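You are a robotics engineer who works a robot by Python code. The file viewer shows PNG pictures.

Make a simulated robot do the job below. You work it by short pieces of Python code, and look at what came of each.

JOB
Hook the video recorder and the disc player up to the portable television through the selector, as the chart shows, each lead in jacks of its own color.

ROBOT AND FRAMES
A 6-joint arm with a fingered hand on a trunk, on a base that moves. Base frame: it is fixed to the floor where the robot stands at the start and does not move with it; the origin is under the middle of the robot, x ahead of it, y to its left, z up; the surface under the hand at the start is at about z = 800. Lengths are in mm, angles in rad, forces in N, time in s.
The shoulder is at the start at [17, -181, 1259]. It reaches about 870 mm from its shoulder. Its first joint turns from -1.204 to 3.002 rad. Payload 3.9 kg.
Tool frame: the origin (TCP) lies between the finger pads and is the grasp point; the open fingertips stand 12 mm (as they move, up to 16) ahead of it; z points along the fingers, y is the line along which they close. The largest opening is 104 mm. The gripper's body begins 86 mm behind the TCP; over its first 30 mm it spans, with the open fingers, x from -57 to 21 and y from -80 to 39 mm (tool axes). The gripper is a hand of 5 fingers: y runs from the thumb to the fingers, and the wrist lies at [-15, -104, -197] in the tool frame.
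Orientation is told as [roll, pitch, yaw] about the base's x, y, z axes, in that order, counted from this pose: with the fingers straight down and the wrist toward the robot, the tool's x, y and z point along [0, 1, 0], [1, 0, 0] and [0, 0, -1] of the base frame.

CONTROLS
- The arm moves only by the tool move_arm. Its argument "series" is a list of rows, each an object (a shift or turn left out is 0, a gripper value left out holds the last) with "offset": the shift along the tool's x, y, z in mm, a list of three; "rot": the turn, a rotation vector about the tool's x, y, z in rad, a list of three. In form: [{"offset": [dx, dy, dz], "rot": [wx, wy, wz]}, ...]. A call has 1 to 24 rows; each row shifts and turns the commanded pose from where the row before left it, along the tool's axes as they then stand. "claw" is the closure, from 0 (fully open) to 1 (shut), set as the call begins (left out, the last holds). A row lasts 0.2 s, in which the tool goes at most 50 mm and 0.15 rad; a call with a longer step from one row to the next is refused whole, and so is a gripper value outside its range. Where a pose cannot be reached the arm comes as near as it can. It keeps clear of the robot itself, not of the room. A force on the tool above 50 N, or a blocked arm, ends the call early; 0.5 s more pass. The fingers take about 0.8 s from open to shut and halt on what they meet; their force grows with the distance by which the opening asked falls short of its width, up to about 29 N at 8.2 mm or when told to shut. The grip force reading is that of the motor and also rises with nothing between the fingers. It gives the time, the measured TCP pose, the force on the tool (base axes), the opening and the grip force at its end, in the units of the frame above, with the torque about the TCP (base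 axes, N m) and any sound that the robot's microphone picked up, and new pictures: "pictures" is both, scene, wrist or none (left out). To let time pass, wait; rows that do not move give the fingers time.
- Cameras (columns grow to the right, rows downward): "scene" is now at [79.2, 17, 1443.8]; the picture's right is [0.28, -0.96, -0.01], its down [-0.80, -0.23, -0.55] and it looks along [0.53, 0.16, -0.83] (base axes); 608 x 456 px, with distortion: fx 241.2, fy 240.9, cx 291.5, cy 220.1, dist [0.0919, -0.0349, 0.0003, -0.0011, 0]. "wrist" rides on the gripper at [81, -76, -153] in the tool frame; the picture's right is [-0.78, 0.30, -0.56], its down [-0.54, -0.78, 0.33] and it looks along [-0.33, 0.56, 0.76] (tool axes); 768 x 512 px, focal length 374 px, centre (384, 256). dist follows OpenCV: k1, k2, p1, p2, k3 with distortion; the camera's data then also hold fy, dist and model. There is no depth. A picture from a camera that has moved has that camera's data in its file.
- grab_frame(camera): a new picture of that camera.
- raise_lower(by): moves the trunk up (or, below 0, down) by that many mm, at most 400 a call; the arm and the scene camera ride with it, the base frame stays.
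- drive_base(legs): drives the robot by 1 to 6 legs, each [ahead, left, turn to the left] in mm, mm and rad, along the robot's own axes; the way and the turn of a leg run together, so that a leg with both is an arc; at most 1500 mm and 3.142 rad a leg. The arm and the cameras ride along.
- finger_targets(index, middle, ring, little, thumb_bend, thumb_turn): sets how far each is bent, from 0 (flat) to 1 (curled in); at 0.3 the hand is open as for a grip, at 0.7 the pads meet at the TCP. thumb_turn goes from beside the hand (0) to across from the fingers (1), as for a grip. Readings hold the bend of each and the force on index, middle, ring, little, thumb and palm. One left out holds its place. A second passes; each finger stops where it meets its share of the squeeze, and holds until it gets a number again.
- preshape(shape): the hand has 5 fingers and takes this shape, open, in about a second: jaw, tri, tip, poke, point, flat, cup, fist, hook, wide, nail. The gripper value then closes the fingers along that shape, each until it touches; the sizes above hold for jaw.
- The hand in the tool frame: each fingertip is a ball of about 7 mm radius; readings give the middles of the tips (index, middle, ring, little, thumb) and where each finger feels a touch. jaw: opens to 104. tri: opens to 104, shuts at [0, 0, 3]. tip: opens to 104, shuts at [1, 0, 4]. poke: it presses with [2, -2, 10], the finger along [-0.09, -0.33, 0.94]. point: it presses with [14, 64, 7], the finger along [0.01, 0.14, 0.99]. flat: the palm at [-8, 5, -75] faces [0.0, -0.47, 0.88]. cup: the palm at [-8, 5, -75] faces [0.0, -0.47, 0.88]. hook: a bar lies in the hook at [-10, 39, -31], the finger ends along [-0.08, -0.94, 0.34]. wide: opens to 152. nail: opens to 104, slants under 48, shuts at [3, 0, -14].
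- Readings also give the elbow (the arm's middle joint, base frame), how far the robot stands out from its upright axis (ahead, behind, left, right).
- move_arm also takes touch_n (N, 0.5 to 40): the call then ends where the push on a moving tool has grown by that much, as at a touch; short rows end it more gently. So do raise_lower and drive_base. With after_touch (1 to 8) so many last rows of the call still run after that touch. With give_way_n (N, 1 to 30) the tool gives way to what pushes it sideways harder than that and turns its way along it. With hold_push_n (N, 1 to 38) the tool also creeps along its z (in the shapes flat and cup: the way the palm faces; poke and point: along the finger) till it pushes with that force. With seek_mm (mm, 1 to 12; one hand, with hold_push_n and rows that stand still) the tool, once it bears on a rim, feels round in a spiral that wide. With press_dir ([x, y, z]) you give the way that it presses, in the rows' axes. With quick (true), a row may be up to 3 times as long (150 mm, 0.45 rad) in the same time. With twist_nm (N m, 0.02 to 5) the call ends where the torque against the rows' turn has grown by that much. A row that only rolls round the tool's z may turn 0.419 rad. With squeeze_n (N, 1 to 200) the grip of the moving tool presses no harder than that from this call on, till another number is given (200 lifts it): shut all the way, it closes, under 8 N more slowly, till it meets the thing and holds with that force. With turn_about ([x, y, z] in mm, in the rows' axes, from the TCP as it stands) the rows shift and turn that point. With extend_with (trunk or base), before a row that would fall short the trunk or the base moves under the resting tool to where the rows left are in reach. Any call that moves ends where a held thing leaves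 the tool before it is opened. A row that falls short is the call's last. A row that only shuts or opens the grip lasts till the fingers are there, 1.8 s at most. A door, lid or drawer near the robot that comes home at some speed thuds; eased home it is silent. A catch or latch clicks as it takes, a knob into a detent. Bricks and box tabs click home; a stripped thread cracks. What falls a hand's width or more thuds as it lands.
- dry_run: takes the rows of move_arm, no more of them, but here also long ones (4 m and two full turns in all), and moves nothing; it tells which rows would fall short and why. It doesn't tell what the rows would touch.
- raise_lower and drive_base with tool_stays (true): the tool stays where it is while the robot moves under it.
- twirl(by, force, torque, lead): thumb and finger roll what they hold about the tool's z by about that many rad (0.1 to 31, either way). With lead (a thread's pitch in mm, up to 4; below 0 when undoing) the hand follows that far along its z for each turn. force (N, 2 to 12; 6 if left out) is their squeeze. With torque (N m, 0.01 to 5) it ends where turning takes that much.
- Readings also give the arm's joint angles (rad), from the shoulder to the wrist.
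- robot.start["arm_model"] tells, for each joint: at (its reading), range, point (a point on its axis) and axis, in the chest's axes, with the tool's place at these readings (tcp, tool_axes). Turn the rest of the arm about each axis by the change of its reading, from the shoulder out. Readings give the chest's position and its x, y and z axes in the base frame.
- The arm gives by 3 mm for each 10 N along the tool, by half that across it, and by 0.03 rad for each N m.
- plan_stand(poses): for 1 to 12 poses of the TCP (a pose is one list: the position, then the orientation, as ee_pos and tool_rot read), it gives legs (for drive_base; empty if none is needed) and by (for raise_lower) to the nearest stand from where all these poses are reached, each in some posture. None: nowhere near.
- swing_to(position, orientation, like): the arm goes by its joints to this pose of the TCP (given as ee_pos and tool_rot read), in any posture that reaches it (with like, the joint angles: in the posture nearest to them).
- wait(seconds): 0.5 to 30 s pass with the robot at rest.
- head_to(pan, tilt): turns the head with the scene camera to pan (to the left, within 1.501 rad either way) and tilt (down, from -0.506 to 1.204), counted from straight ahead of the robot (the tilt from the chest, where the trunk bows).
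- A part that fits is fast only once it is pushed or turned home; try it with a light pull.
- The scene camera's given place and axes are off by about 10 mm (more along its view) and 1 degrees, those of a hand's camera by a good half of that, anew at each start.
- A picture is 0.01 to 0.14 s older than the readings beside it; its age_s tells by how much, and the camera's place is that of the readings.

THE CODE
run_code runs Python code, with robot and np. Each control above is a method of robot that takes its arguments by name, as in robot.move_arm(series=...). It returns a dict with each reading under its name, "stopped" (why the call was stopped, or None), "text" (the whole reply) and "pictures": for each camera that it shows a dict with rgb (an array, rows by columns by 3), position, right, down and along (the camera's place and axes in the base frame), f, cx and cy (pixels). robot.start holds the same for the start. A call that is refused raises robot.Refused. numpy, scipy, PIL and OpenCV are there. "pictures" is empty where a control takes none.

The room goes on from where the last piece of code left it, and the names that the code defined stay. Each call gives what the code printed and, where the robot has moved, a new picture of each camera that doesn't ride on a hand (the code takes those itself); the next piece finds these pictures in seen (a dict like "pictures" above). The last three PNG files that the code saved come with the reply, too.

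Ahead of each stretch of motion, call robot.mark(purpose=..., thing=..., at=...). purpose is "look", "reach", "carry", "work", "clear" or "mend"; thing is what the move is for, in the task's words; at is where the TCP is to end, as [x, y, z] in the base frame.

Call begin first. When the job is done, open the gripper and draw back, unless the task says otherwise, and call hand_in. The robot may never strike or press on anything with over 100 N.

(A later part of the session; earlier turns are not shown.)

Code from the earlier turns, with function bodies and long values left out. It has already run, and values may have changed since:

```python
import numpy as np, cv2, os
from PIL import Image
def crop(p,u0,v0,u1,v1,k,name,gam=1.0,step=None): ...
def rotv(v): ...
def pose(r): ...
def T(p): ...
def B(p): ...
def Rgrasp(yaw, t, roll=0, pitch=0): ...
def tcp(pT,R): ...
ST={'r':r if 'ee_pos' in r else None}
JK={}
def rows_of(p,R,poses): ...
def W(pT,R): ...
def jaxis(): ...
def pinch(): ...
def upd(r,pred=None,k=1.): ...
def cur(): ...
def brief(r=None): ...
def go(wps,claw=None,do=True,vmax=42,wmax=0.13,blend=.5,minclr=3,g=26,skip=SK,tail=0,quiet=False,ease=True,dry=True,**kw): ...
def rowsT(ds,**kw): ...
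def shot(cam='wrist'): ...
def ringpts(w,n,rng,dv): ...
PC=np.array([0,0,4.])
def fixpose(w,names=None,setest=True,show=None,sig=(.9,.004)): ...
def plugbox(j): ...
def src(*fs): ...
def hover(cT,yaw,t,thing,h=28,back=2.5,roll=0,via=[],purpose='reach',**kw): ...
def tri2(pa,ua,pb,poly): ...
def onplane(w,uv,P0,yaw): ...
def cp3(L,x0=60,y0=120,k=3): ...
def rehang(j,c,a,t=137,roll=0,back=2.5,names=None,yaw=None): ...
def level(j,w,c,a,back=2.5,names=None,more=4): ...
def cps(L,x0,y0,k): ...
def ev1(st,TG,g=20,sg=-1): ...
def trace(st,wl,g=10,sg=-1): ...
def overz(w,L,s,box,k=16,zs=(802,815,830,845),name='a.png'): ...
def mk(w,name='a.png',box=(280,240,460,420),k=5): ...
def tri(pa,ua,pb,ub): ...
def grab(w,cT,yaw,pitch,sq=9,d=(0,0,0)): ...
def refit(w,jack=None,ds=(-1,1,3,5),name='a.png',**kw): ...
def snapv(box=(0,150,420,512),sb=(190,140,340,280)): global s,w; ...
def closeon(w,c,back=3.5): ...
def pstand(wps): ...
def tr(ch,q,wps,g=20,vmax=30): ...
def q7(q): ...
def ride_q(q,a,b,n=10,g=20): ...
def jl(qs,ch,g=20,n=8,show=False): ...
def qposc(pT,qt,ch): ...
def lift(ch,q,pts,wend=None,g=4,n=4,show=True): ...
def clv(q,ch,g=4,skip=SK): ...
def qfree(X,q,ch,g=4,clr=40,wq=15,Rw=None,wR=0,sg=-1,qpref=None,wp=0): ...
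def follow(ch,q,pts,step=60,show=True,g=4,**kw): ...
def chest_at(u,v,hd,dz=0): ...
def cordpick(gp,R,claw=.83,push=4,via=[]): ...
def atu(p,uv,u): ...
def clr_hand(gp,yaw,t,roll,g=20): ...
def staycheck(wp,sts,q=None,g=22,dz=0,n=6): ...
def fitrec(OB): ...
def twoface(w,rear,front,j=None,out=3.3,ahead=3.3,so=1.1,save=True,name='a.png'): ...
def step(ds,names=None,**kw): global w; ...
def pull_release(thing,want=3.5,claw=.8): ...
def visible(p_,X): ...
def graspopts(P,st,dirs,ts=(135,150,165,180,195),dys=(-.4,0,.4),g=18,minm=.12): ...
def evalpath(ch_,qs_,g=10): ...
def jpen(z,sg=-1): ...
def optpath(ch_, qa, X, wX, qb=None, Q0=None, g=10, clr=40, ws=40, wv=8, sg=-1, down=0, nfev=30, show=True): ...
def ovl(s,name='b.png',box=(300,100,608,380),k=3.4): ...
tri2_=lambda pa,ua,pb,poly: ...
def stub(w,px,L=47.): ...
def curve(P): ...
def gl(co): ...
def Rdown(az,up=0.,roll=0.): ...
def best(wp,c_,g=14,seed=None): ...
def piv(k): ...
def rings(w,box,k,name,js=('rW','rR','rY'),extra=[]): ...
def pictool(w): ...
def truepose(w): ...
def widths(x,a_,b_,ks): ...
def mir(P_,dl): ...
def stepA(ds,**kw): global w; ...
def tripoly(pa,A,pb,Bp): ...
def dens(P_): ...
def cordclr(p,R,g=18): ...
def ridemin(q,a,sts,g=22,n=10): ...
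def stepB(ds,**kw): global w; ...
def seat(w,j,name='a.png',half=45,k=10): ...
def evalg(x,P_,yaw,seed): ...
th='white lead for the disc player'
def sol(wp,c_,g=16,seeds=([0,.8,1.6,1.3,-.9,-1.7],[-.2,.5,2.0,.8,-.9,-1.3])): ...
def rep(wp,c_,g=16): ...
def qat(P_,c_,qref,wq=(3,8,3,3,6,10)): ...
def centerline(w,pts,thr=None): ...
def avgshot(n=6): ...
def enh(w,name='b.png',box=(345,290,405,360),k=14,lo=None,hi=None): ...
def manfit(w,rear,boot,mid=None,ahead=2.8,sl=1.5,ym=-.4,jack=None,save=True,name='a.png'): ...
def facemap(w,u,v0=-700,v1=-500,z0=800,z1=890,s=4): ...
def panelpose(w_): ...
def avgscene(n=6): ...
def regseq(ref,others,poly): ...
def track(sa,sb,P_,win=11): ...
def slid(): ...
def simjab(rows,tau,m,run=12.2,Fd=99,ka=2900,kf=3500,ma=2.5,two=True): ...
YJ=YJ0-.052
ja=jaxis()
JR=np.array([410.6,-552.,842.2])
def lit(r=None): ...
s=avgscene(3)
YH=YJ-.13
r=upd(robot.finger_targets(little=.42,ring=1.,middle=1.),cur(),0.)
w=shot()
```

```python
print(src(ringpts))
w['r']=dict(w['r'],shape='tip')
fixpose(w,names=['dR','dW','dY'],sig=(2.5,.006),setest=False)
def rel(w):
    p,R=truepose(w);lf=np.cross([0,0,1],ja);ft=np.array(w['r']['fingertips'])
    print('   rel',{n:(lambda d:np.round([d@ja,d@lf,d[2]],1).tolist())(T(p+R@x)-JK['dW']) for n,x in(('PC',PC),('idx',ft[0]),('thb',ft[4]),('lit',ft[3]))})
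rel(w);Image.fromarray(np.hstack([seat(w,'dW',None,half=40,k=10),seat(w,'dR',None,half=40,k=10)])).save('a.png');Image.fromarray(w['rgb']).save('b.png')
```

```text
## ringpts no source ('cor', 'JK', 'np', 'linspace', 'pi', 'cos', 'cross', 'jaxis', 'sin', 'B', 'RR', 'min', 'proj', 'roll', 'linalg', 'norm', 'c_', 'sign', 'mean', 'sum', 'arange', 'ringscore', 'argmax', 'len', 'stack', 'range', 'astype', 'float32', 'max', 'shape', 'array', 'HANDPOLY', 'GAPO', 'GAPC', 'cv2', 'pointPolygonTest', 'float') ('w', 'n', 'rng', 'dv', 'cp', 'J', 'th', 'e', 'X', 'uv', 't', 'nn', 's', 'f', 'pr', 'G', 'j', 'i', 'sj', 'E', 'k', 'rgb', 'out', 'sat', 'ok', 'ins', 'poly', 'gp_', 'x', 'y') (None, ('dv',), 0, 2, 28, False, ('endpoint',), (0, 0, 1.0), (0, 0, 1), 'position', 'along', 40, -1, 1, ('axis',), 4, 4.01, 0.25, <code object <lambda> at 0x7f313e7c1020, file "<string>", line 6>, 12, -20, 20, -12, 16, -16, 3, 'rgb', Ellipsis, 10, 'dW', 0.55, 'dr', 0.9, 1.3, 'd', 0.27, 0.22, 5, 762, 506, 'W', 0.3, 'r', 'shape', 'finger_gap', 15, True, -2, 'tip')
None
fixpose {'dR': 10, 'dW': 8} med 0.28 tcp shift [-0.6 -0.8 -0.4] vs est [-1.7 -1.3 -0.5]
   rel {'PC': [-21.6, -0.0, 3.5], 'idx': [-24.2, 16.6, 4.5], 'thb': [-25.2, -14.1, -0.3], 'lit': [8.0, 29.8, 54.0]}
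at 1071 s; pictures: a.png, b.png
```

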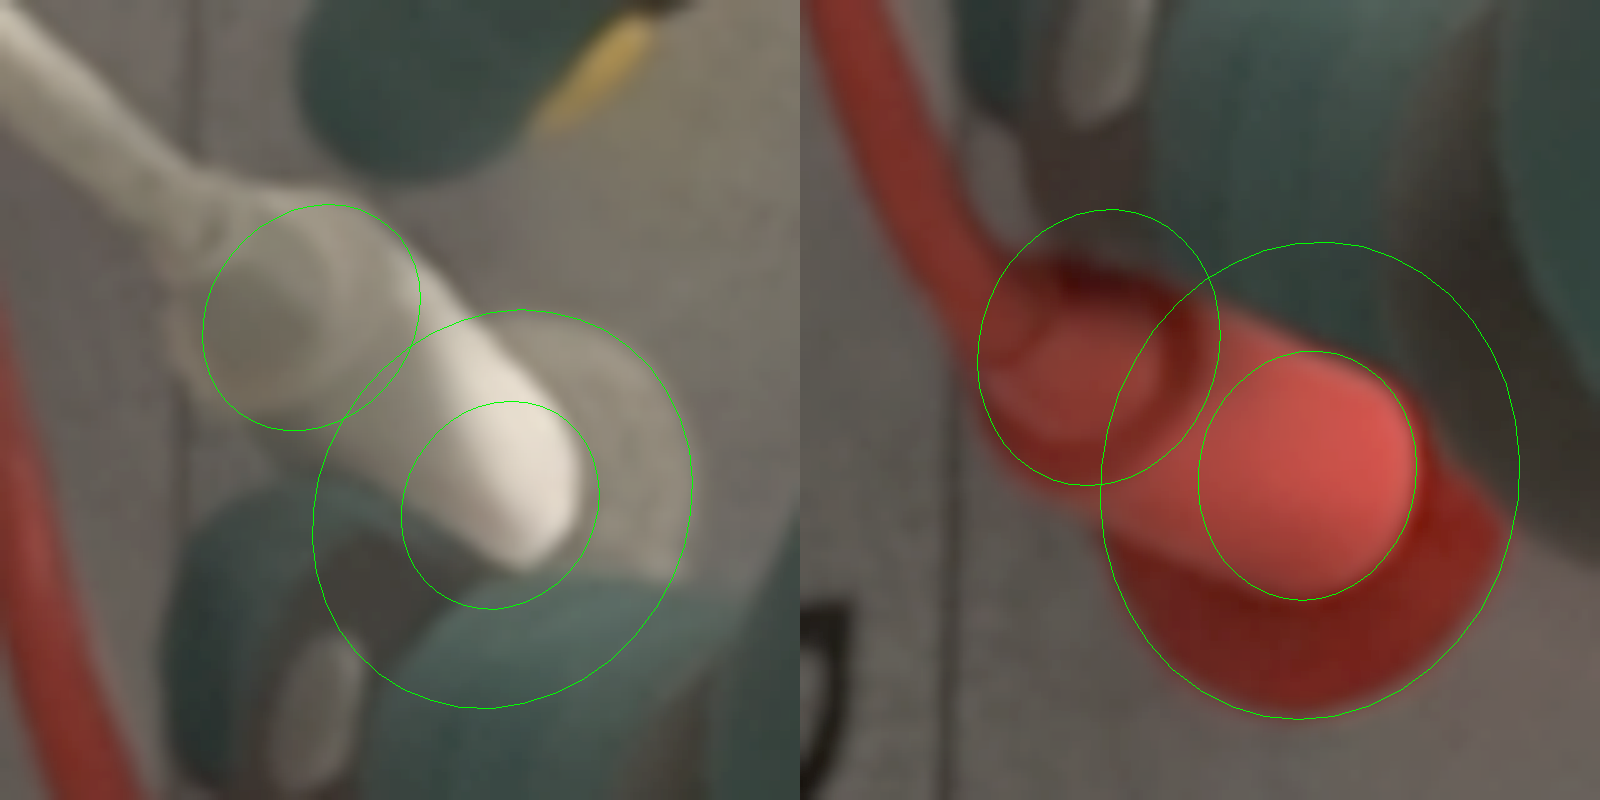

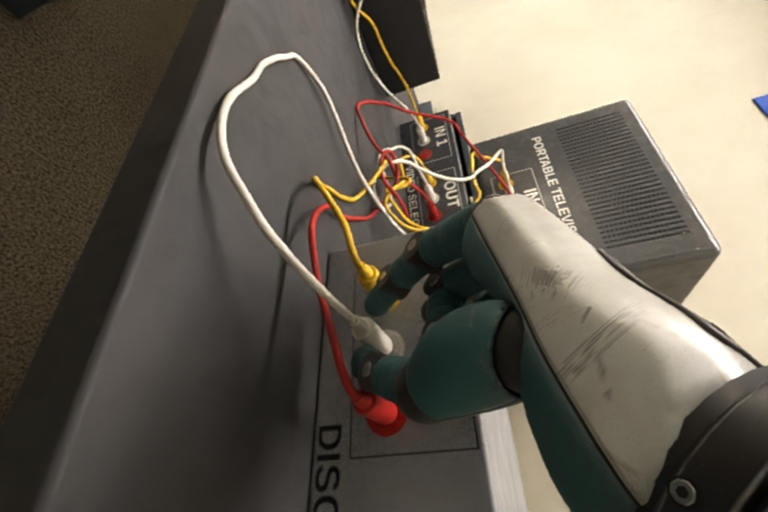

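```python
robot.mark(purpose='work',thing='disc player, hold it down with the little finger',at=(cur()[0]+B(2*ja+[0,0,-3])).tolist())
r=rowsT([2*ja+[0,.5,0],[0,0,-1.5],[0,0,-1.5],[0,0,-1.5],[0,0,0],[0,0,0]]);lit()
```

```text
t 1072.6 | pinch [ 391.8 -549.8  843.9] F [-0.3  0.5  5.4] gap 16.8 grip 2.8 ff [0.1, 0.0, 0.0, 4.9, 1.5, 0.1] q [ 0.22  0.46  1.65  1.27 -1.06 -1.55]
   >> touch: [-, -, -, [-41.2, 45.0, -10.5], [-1.9, -27.1, -5.2]]
   >> stops so far: 2
   pinch f,left,h [-18.9   1.4   1.7] little [10.8 31.  52.1] bend [0.62, 1.0, 1.0, 0.41, 0.63, 1.0] F [-0.6 -0.4  3.9] M [ 0.13 -0.16 -0.04]
at 1073 s; pictures: scene
```

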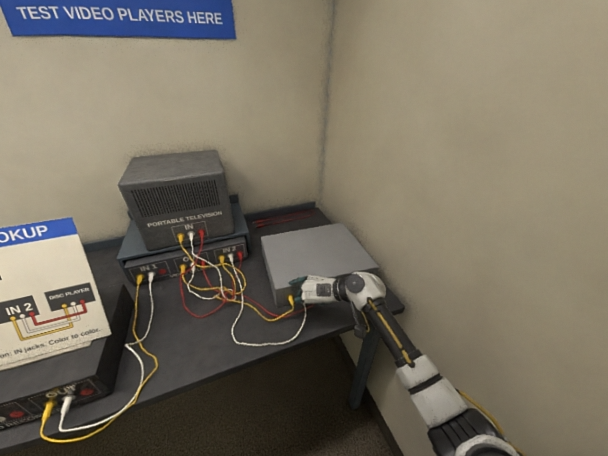

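```python
r=rowsT([[0,0,-1.2],[0,0,-1.2]],squeeze_n=12)
r=upd(robot.finger_targets(index=.76,thumb_bend=.76),cur(),0.);brief();lit()
def wshot(n=3):
    w=avgshot(n);w['r']=dict(w['r'],shape='tip');fixpose(w,names=['dR','dW'],sig=(2.5,.006),setest=False);rel(w);Image.fromarray(np.hstack([seat(w,'dW',None,half=40,k=10),seat(w,'dR',None,half=40,k=10)])).save('a.png');return w
w=wshot();s0=avgscene(6);PT_=[(262,236),(278,289),(377,262),(291,297),(221,257),(239,253),(180,236),(150,270),(248,233)]
```

```text
t 1073.6 | pinch [ 392.1 -551.2  841.5] F [-1.2 -0.4  5.5] gap 15.7 grip 2.9 ff [0.0, 0.0, 0.1, 5.2, 0.6, 0.0] q [ 0.22  0.46  1.64  1.28 -1.06 -1.56]
   >> touch: [-, -, -, [-42.1, 45.8, -11.8], [1.8, -31.0, -12.4]]
   >> stops so far: 2
t 1074.5 | pinch [ 392.2 -551.4  841.3] F [-1.  -1.9  5.4] gap 7.8 grip 6.8 ff [3.8, 0.0, 0.0, 5.4, 4.2, 0.0] q [ 0.22  0.46  1.64  1.28 -1.06 -1.56]
   >> touch: [[4.9, 7.3, 2.0], -, -, [-42.9, 45.0, -10.6], [2.0, -4.1, 3.7]]
   >> stops so far: 2
   pinch f,left,h [-18.4  -0.2  -0.9] little [12.9 29.2 51.1] bend [0.67, 1.0, 1.0, 0.41, 0.67, 1.0] F [-1.2 -1.1  5.3] M [ 0.18 -0.24 -0.02]
fixpose {'dR': 9, 'dW': 7} med 0.23 tcp shift [-2.3 -1.  -0.8] vs est [-2.  -1.4  2.5]
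   rel {'PC': [-19.8, 0.4, -0.5], 'idx': [-24.5, 14.3, -0.1], 'thb': [-21.9, -8.7, -3.6], 'lit': [11.5, 29.8, 51.5]}
at 1075 s; pictures: scene, a.png
```

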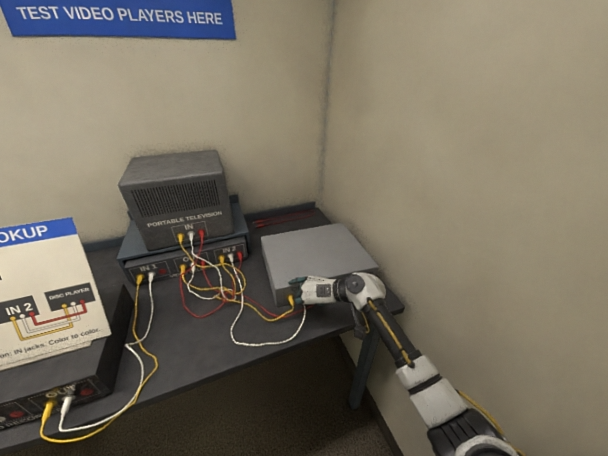

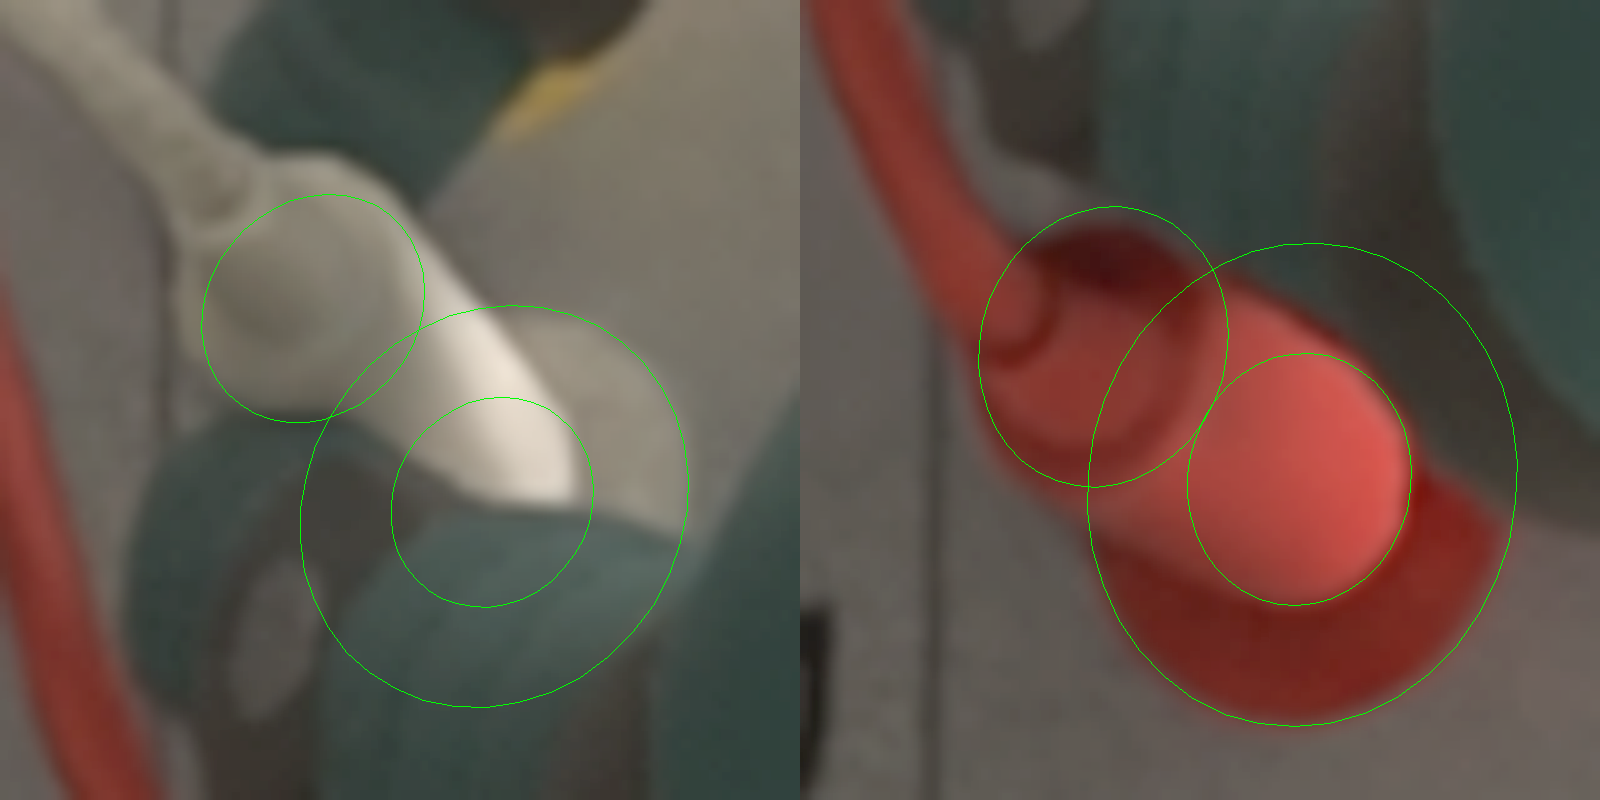

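```python
r=rowsT([[0,-.5,0]],squeeze_n=26)
r=upd(robot.finger_targets(index=.76,thumb_bend=.76),cur(),0.);brief();lit()
w=wshot()
```

```text
t 1074.9 | pinch [ 392.4 -551.   842.5] F [-1.8 -1.   4.6] gap 7.9 grip 6.2 ff [3.8, 0.0, 0.0, 5.2, 4.2, 0.0] q [ 0.22  0.46  1.64  1.28 -1.06 -1.56]
   >> touch: [[5.3, 7.2, 1.6], -, -, [-42.6, 45.7, -9.9], [1.7, -3.7, 3.1]]
   >> stops so far: 2
t 1075.8 | pinch [ 392.2 -551.4  842.3] F [-1.6  0.5  4.6] gap 6.4 grip 13.1 ff [10.4, 0.1, 0.0, 5.1, 11.5, 0.0] q [ 0.22  0.46  1.64  1.28 -1.06 -1.56]
   >> touch: [[5.7, 7.8, 2.3], -, -, [-42.1, 47.4, -11.2], [2.3, -3.0, 3.4]]
   >> stops so far: 2
   pinch f,left,h [-18.4  -0.2   0.1] little [11.3 29.9 53.1] bend [0.67, 1.0, 1.0, 0.41, 0.69, 1.0] F [-1.5 -0.4  4.5] M [ 0.14 -0.24  0.04]
fixpose {'dR': 9, 'dW': 6} med 0.3 tcp shift [-2.6 -2.1 -1.6] vs est [-2.3 -2.1  2.7]
   rel {'PC': [-20.1, -0.8, -0.3], 'idx': [-24.8, 13.1, 0.1], 'thb': [-23.0, -8.3, -3.3], 'lit': [9.8, 29.4, 52.5]}
at 1076 s; pictures: scene, a.png
```

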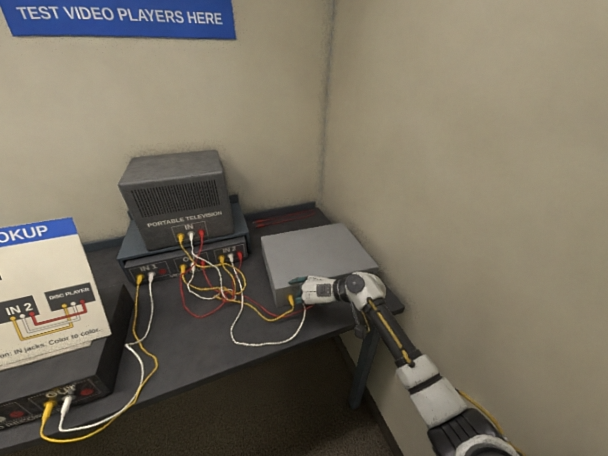

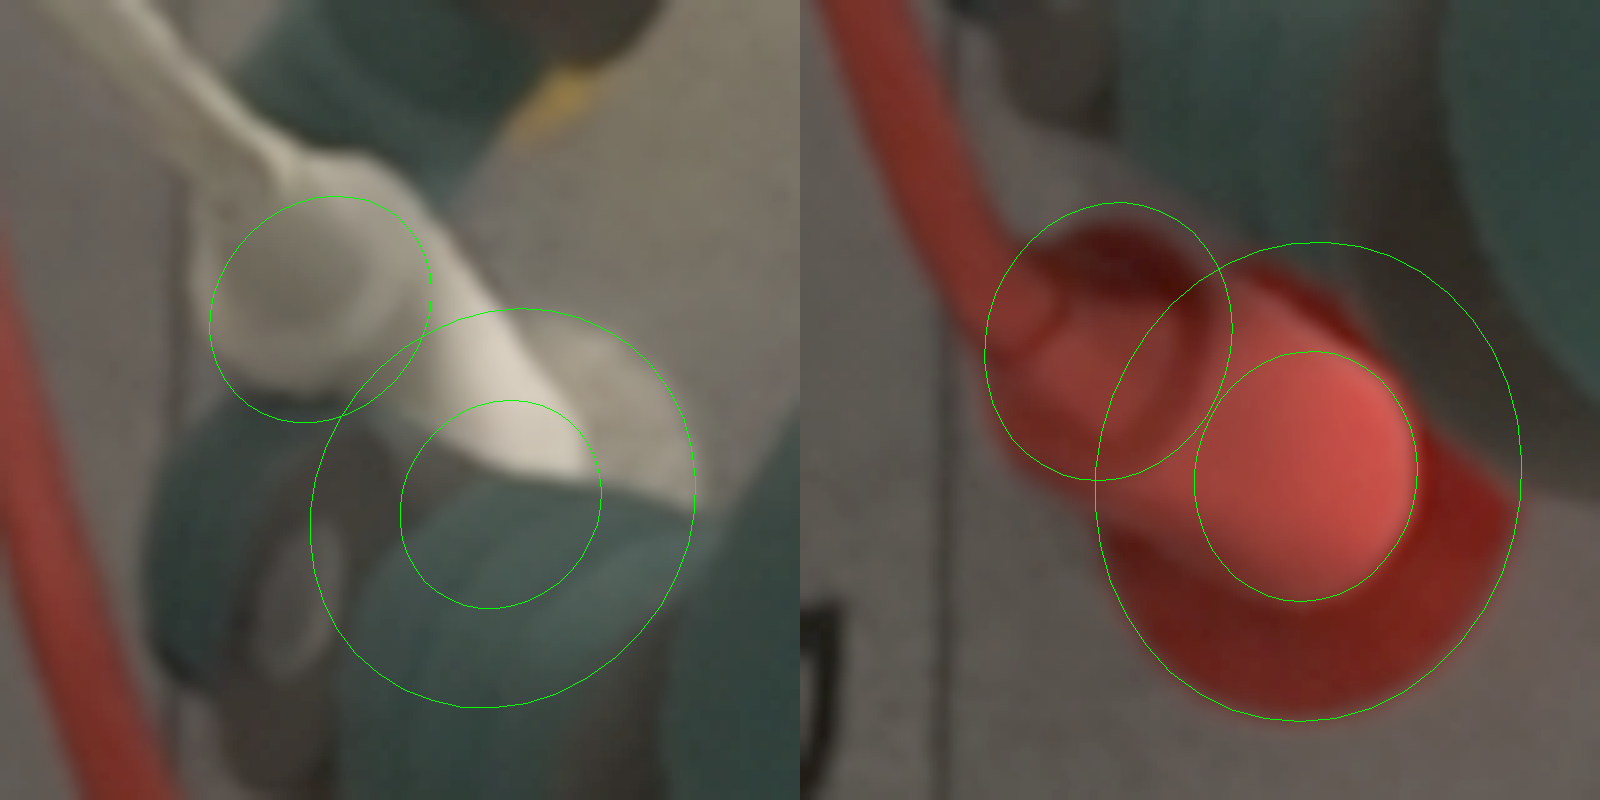

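```python
PM=np.array([3.3,0,3.]);lf=np.cross([0,0,1],ja)
def lev(dT,rotT,n=3,**kw):
    p,R=cur();pm=p+R@PM;ps=[]
    for i in range(1,n+1):
        R1=rotv(B(np.array(rotT)*i/n))@R;ps.append((pm+B(np.array(dT,float)*i/n)-R1@PM,R1))
    r=robot.move_arm(series=rows_of(p,R,ps)+[{'offset':[0,0,0]}]*2,**kw);upd(r,ps[-1] if not r['stopped'] else None,0.);brief();lit();return r
robot.mark(purpose='work',thing=th+', press home while the little finger holds the disc player',at=(cur()[0]+B(6*ja)).tolist())
r=upd(robot.finger_targets(little=.435),cur(),0.);print(r['finger forces'],T(r['force']).round(1))
r=lev(4*ja-.8*lf,-.06*lf-.035*ja)
w=wshot();slid()
```

```text
[10.2, 0.1, 0.1, 8.0, 11.7, 0.0] [-1.9 -1.   6.3]
t 1077.8 | pinch [ 393.2 -551.8  841.9] F [-5.8  0.2  6.2] gap 6.3 grip 14.8 ff [11.4, 0.1, 0.0, 7.2, 11.8, 0.0] q [ 0.2   0.45  1.66  1.26 -1.03 -1.6 ]
   >> touch: [[5.8, 9.5, 1.9], -, -, [-41.4, 44.6, -11.7], [3.5, -3.1, 3.5]]
   >> stops so far: 2
   pinch f,left,h [-17.4  -0.6  -0.3] little [ 9.9 29.7 51.7] bend [0.67, 1.0, 1.0, 0.41, 0.69, 1.0] F [-5.7  0.4  6.5] M [ 0.2  -0.12  0.  ]
fixpose {'dR': 9, 'dW': 6} med 0.27 tcp shift [-1.5 -1.9 -0.9] vs est [-4.1 -1.3  2.7]
   rel {'PC': [-17.9, -0.9, 0.0], 'idx': [-22.7, 13.0, -0.3], 'thb': [-21.3, -7.2, -3.5], 'lit': [9.4, 29.4, 51.9]}
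slid [[-0.2, 0.5], [0.7, 0.3], [0.1, 1.2], [0.7, 0.1]]
at 1078 s; pictures: scene, a.png
```

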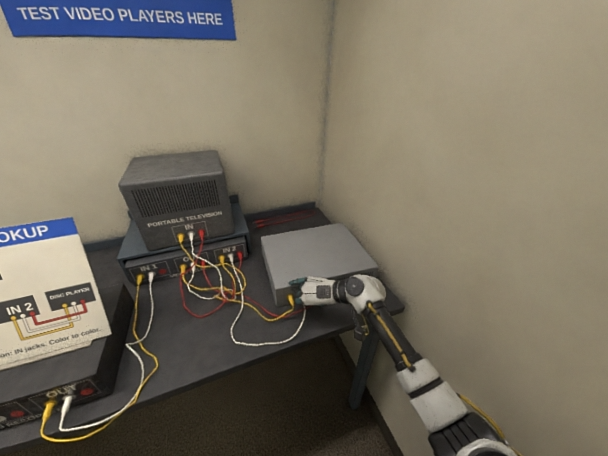

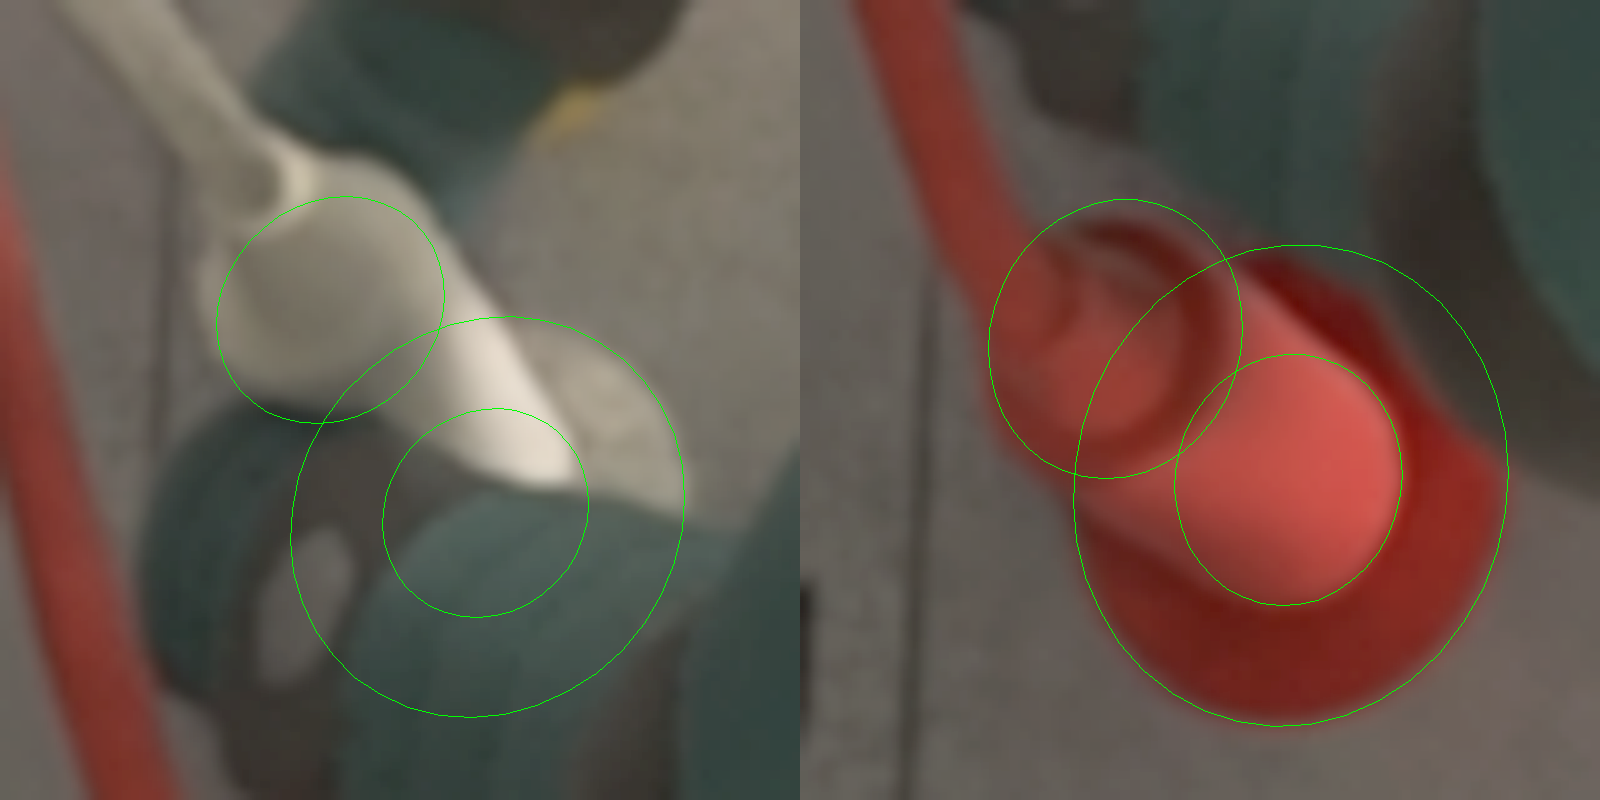

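```python
r=upd(robot.finger_targets(little=.45),cur(),0.);print(r['finger forces'],T(r['force']).round(1))
r=lev(2.8*ja-.7*lf,-.06*lf-.035*ja)
w=wshot();slid()
```

```text
[12.4, 0.1, 0.0, 3.1, 10.9, 0.0] [-5.9 -1.1  3.9]
t 1079.9 | pinch [ 394.8 -554.3  841.1] F [-7.4  0.5  4.2] gap 6.2 grip 13.8 ff [12.4, 0.1, 0.0, 4.0, 11.7, 0.1] q [ 0.18  0.44  1.67  1.23 -1.   -1.65]
   >> touch: [[6.0, 9.2, 2.1], -, -, [-41.4, 47.0, -11.6], [4.1, -3.7, 2.0]]
   >> stops so far: 2
   pinch f,left,h [-15.6  -2.9  -1.1] little [ 8.9 31.4 52.9] bend [0.67, 1.0, 1.0, 0.39, 0.69, 1.0] F [-8.4  1.   3.8] M [ 0.12 -0.01 -0.03]
fixpose {'dR': 9, 'dW': 6} med 0.26 tcp shift [-1.9 -0.3 -1.6] vs est [-5.5 -1.4  1. ]
   rel {'PC': [-16.7, -1.7, -1.6], 'idx': [-20.8, 12.4, -2.3], 'thb': [-19.9, -8.2, -5.0], 'lit': [7.9, 32.7, 52.4]}
slid [[0.7, 0.5], [1.6, 0.3], [1.6, 0.4], [0.6, 0.3]]
at 1080 s; pictures: scene, a.png
```

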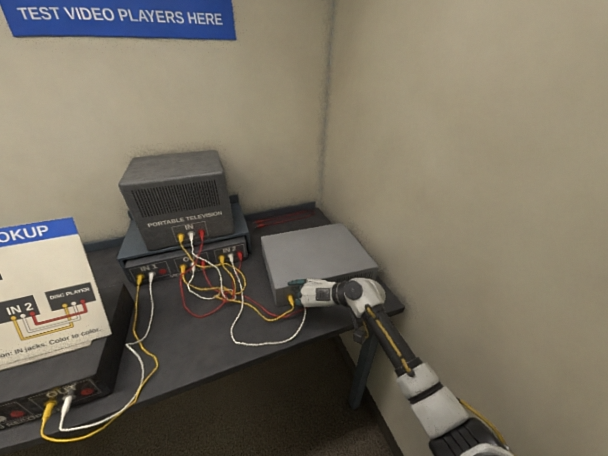

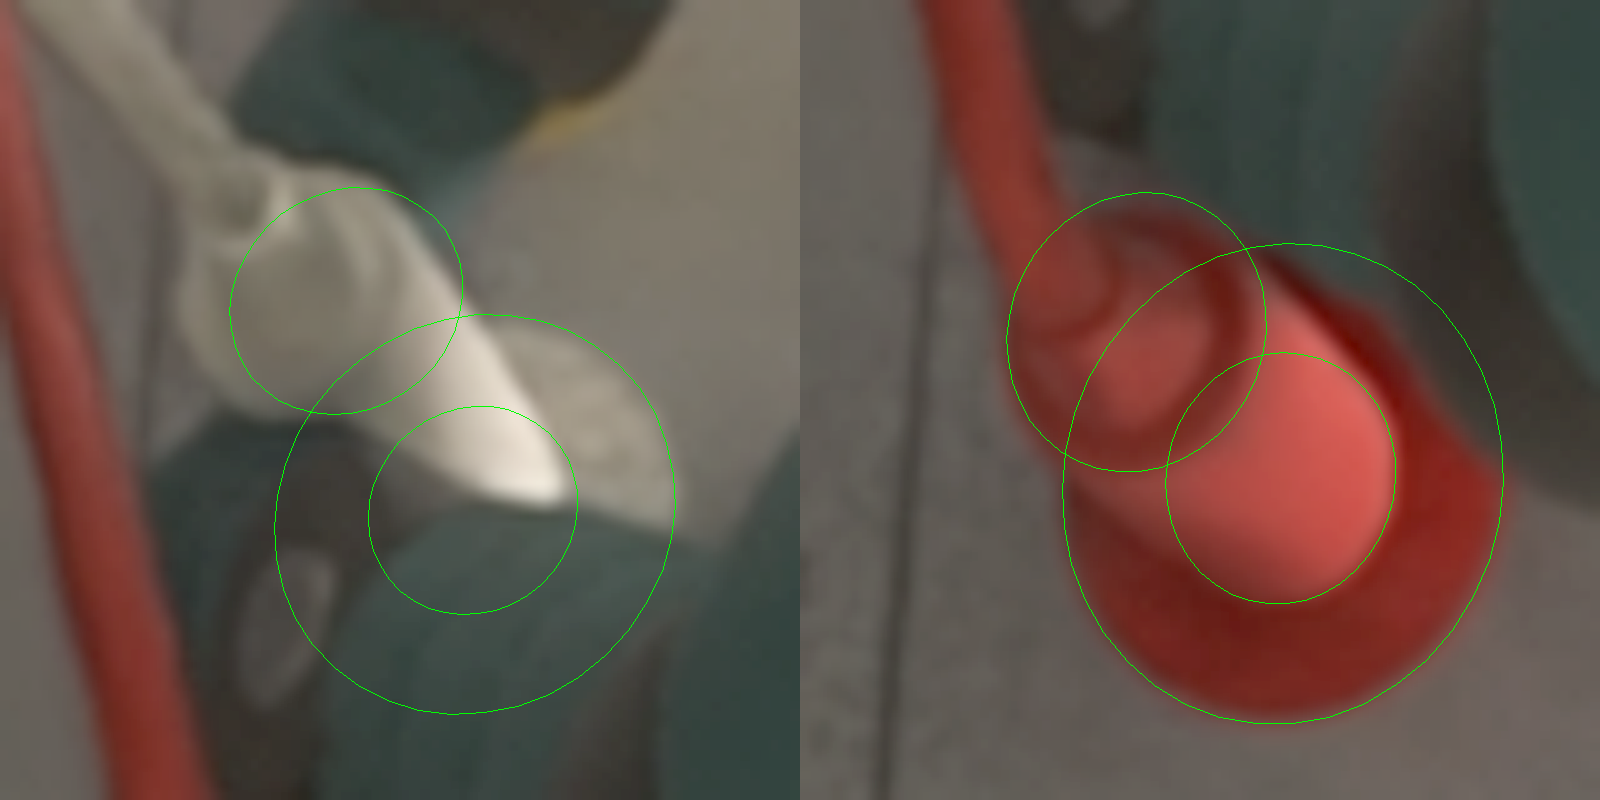

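```python
r=lev([0,0,1.8],-.06*ja)
w=wshot();slid()
```

```text
t 1080.9 | pinch [ 394.5 -553.6  841.8] F [-8.3 -1.   4.6] gap 6.2 grip 15.2 ff [12.7, 0.1, 0.0, 6.0, 11.4, 0.0] q [ 0.18  0.41  1.71  1.13 -1.02 -1.62]
   >> touch: [[6.0, 8.6, 2.0], -, -, [-42.4, 47.0, -10.3], [3.6, -3.7, 2.4]]
   >> stops so far: 2
   pinch f,left,h [-16.1  -2.3  -0.4] little [ 9.6 33.4 50.1] bend [0.67, 1.0, 1.0, 0.4, 0.69, 1.0] F [-7.8 -0.3  4.2] M [ 0.29 -0.11  0.05]
fixpose {'dR': 10, 'dW': 5} med 0.26 tcp shift [-1.4 -1.5 -0.4] vs est [-5.4 -2.1  1.1]
   rel {'PC': [-16.6, -2.3, 0.4], 'idx': [-20.6, 11.8, -1.2], 'thb': [-19.8, -9.0, -2.7], 'lit': [9.2, 33.4, 50.9]}
slid [[0.3, 0.1], [1.4, 0.1], [1.3, 0.4], [0.2, 0.2]]
at 1081 s; pictures: scene, a.png
```

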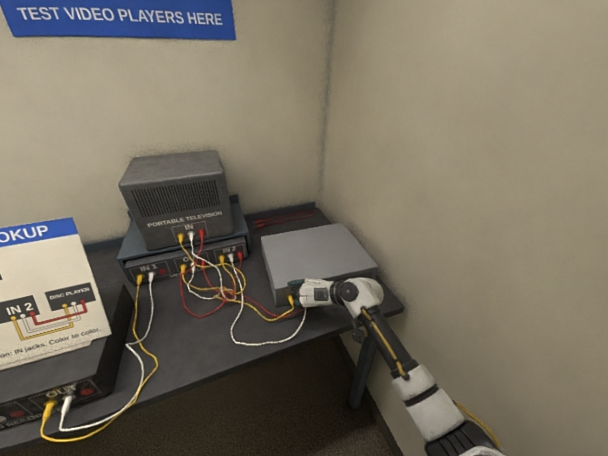

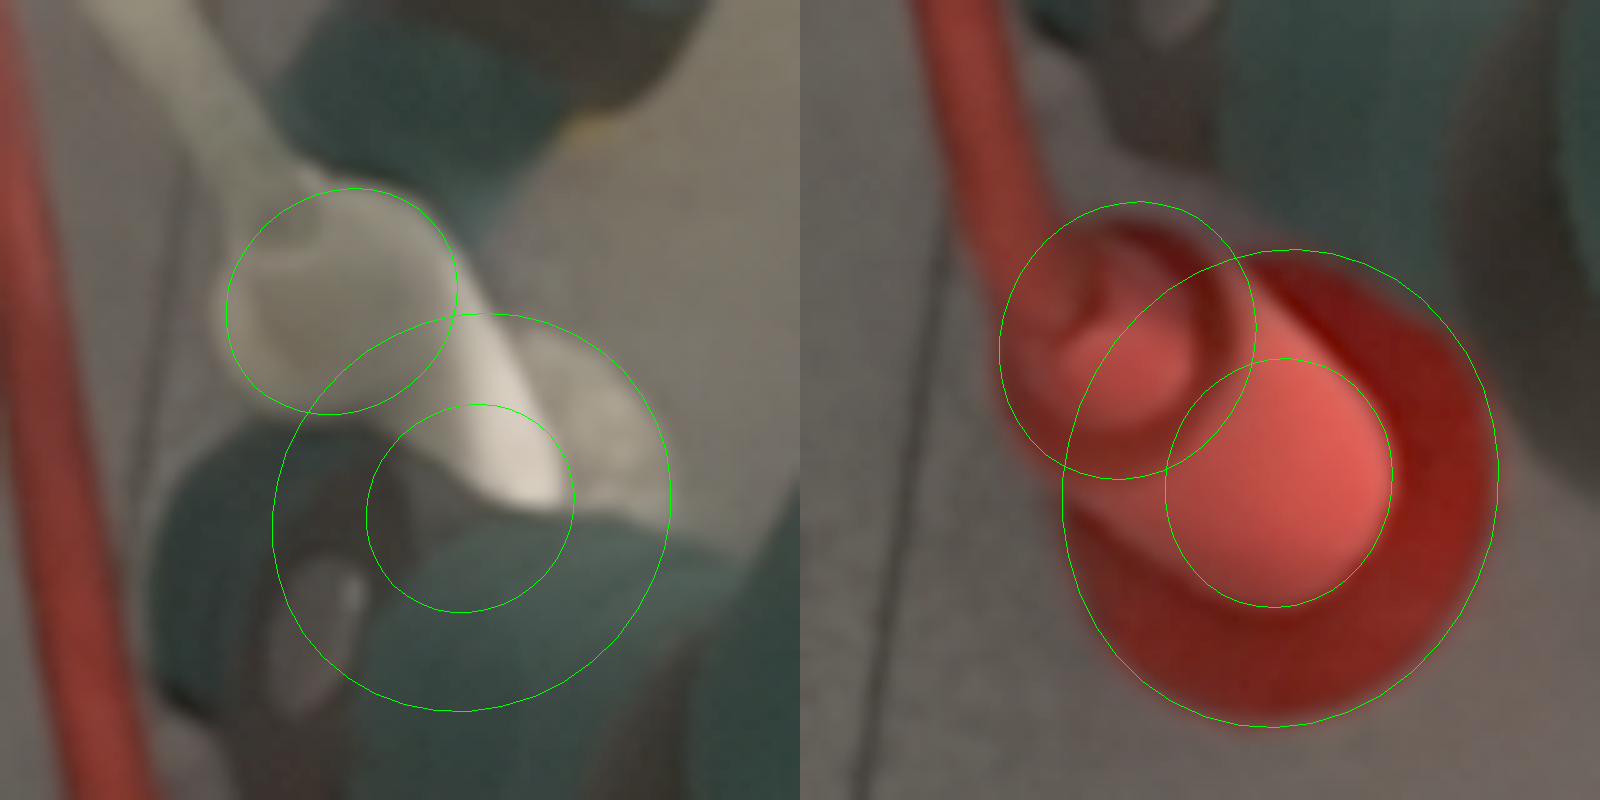

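```python
r=lev(2.8*ja+.6*lf+[0,0,.2],-.06*lf-.07*ja)
w=wshot();slid()
```

```text
t 1082.0 | pinch [ 397.4 -553.2  842.9] F [-7.6 -1.4  4.2] gap 6.2 grip 15.3 ff [12.9, 0.0, 0.0, 6.1, 11.3, 0.0] q [ 0.17  0.38  1.73  1.05 -1.   -1.66]
   >> touch: [[5.9, 8.6, 3.0], -, -, [-42.9, 45.2, -11.0], [3.7, -2.7, 2.1]]
   >> stops so far: 2
   pinch f,left,h [-13.2  -1.8   0.7] little [10.  35.9 51.1] bend [0.66, 1.0, 1.0, 0.41, 0.69, 1.0] F [-7.9 -0.9  4.4] M [ 0.32 -0.02 -0.05]
fixpose {'dR': 12, 'dW': 4} med 0.48 tcp shift [-2.1 -1.7 -0.9] vs est [-6.  -2.4  1.2]
   rel {'PC': [-14.4, -1.9, 1.0], 'idx': [-18.2, 12.0, -1.8], 'thb': [-18.6, -9.9, -2.5], 'lit': [8.9, 35.6, 51.5]}
slid [[2.5, -0.3], [4.1, 1.1], [1.9, 0.1], [3.4, 1.4]]
at 1082 s; pictures: scene, a.png
```

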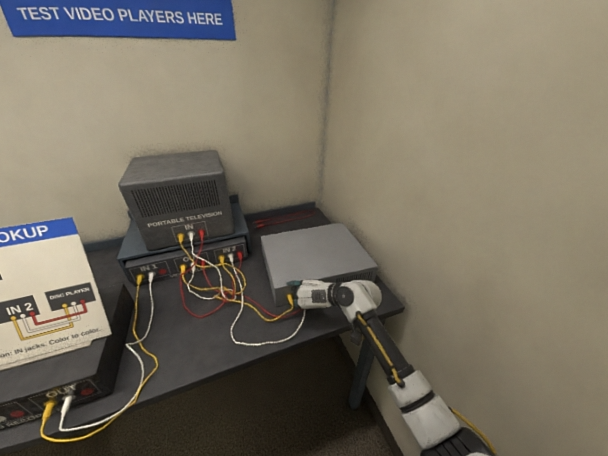

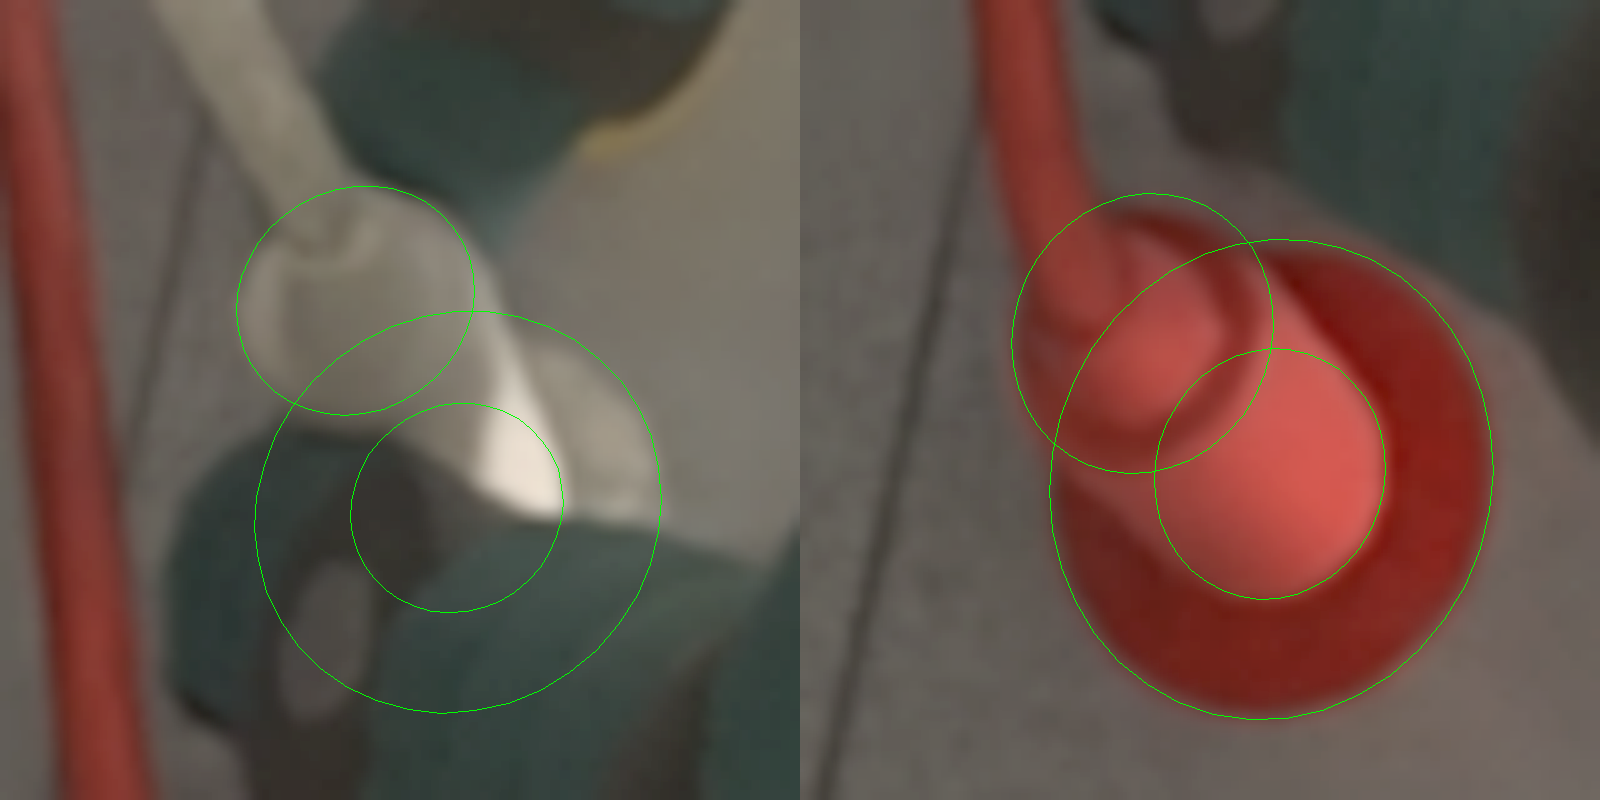

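```python
robot.mark(purpose='mend',thing='disc player, hold it down harder with the little finger',at=tcp(JR-17*ja,Rgrasp(YJ-.17,147,10)).tolist())
r=lev(-4*ja+[0,0,2],.04*lf+.06*ja,n=2)
r=upd(robot.finger_targets(index=.615,thumb_bend=.645),cur(),0.);brief();lit()
YJ=YJ-.006;ja=jaxis();lf=np.cross([0,0,1],ja);sh_=np.array([3.3,1.,0]);JR=JR+sh_;Jw=JK['dW']+sh_
for k_,d_ in(('dW',0),('dY',33.8),('dR',-33.8)): JK[k_]=Jw+d_*lf;plugbox(k_)
ST['est']=pose(ST['r'])
p,R=cur();Rn=Rgrasp(YJ-.165,147.5,10)
go([W(pinch()+[-1,0,8],R),W(JR-19.5*ja-1.2*lf+[0,0,9],Rn)],vmax=14,wmax=.07,minclr=-10,g=15,touch_n=4,tail=2);lit()
w=wshot()
```

```text
t 1083.2 | pinch [ 396.2 -551.9  843.6] F [ 0.5  1.1 -0.8] gap 6.0 grip 13.7 ff [11.4, 0.0, 0.0, 3.8, 11.2, 0.0] q [ 0.18  0.41  1.72  1.12 -1.01 -1.63]
   >> touch: [[6.3, 8.1, 3.0], -, -, [-42.0, 45.2, -10.6], [3.6, -2.7, 2.8]]
   >> stops so far: 2
   pinch f,left,h [-14.4  -0.6   1.4] little [ 9.4 35.9 51. ] bend [0.66, 1.0, 1.0, 0.41, 0.69, 1.0] F [-1.1  0.1  0. ] M [ 0.09 -0.01 -0.05]
t 1084.2 | pinch [ 397.  -551.9  845.6] F [-0.2  0.7  3.7] gap 20.8 grip 2.2 ff [0.1, 0.1, 0.0, 1.2, 3.0, 0.0] q [ 0.18  0.41  1.72  1.11 -1.01 -1.63]
   >> touch: [-, -, -, [-40.1, 45.1, -10.0], [3.8, -27.9, -3.1]]
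   >> stops so far: 2
   pinch f,left,h [-13.6  -0.4   3.4] little [10.  34.4 52.9] bend [0.61, 1.0, 1.0, 0.42, 0.63, 1.0] F [0.2 0.9 1.9] M [-0.    0.02 -0.1 ]
rows 5 ik err 0.0 jump 0.07 q end [ 0.24  0.4   0.    1.7   1.04 -1.15 -1.43] [(-3.0, 'curl', 'disc', 3), (10.0, 'thb', 'p_dR', 0), (10.0, 'thb', 'p_dW', 0)]
t 1085.8 | pinch [ 394.4 -552.9  849.4] F [-0.6  0.7  1.9] gap 22.6 grip 0.8 ff [0.0, 0.0, 0.0, 1.7, 0.8, 0.0] q [ 0.25  0.39  1.71  1.03 -1.16 -1.43]
   >> touch: [-, -, -, [-40.3, 44.7, -9.7], [3.5, -26.3, 3.6]]
   >> stops so far: 2
   pinch f,left,h [-19.4  -2.8   7.2] little [13.1 30.4 53.4] bend [0.62, 1.0, 1.0, 0.41, 0.66, 0.99] F [-0.4  0.3  2. ] M [ 0.05 -0.06  0.03]
fixpose {'dR': 9, 'dW': 6} med 0.31 tcp shift [-1.5 -0.6 -1.1] vs est [-1.5 -1.6 -2.2]
   rel {'PC': [-20.0, -1.9, 7.3], 'idx': [-22.9, 18.4, 7.6], 'thb': [-26.0, -19.1, 2.3], 'lit': [12.5, 31.5, 53.3]}
at 1086 s; pictures: scene, a.png
```

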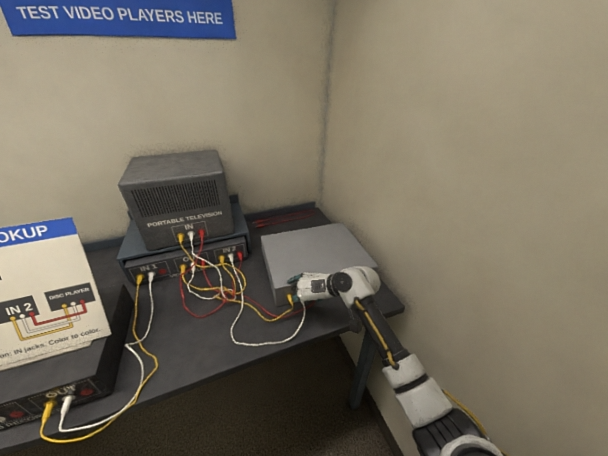

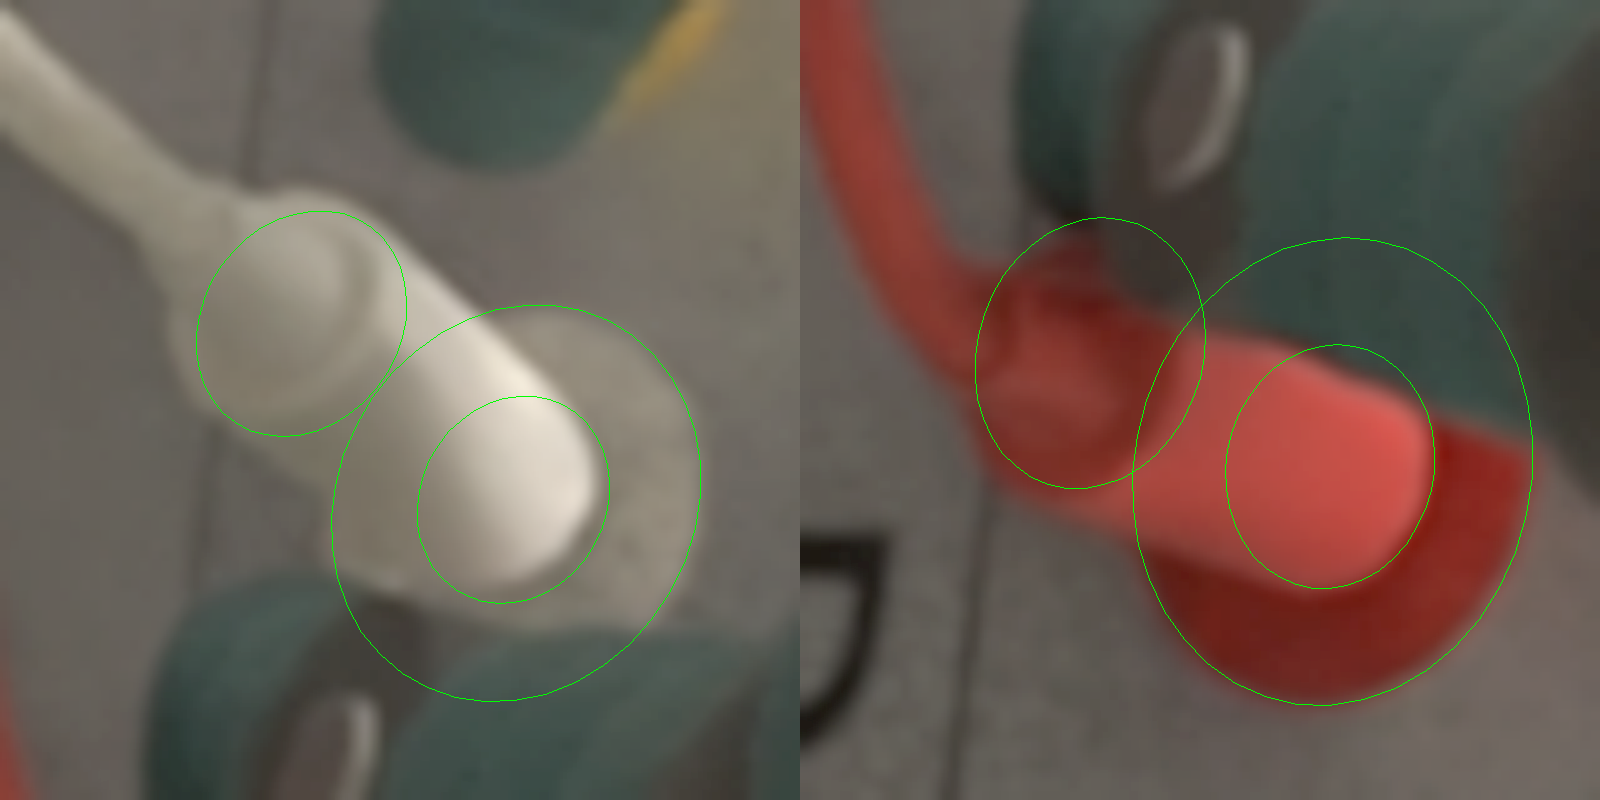

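```python
r=upd(robot.finger_targets(index=.645,thumb_bend=.675),cur(),0.);print(r['fingertips'],r['finger forces'])
robot.mark(purpose='work',thing='disc player, hold it down with the little finger',at=(cur()[0]+[0,0,-8]).tolist())
r=lev(1.2*ja+[0,0,-10],[0,0,0],n=4)
w=wshot()
```

```text
[[5.8, 15.4, 3.7], [-9.8, -6.8, -56.8], [-25.3, -8.6, -61.5], [-43.4, 45.5, -14.5], [1.5, -12.2, 1.6]] [0.0, 0.0, 0.0, 1.8, 0.1, 0.0]
t 1088.5 | pinch [ 394.4 -552.5  844.1] F [-3.  -2.2  9.6] gap 12.4 grip 4.7 ff [0.4, 0.0, 0.0, 9.2, 0.0, 0.0] q [ 0.24  0.39  1.69  1.06 -1.13 -1.46]
   >> touch: [[4.6, 9.0, 4.7], -, -, [-43.9, 47.8, -12.2], -]
   >> stops so far: 2
   pinch f,left,h [-19.4  -2.5   1.9] little [13.7 31.5 51.1] bend [0.64, 1.0, 1.0, 0.39, 0.67, 1.0] F [-2.1 -1.9  9.5] M [ 0.39 -0.45  0.02]
fixpose {'dR': 10, 'dW': 7} med 0.23 tcp shift [-1.1 -0.8 -0.7] vs est [-2.3 -1.5  2.9]
   rel {'PC': [-19.6, -1.7, 2.3], 'idx': [-22.1, 14.6, 2.4], 'thb': [-24.0, -13.4, 1.2], 'lit': [13.5, 32.4, 51.4]}
at 1089 s; pictures: scene, a.png
```

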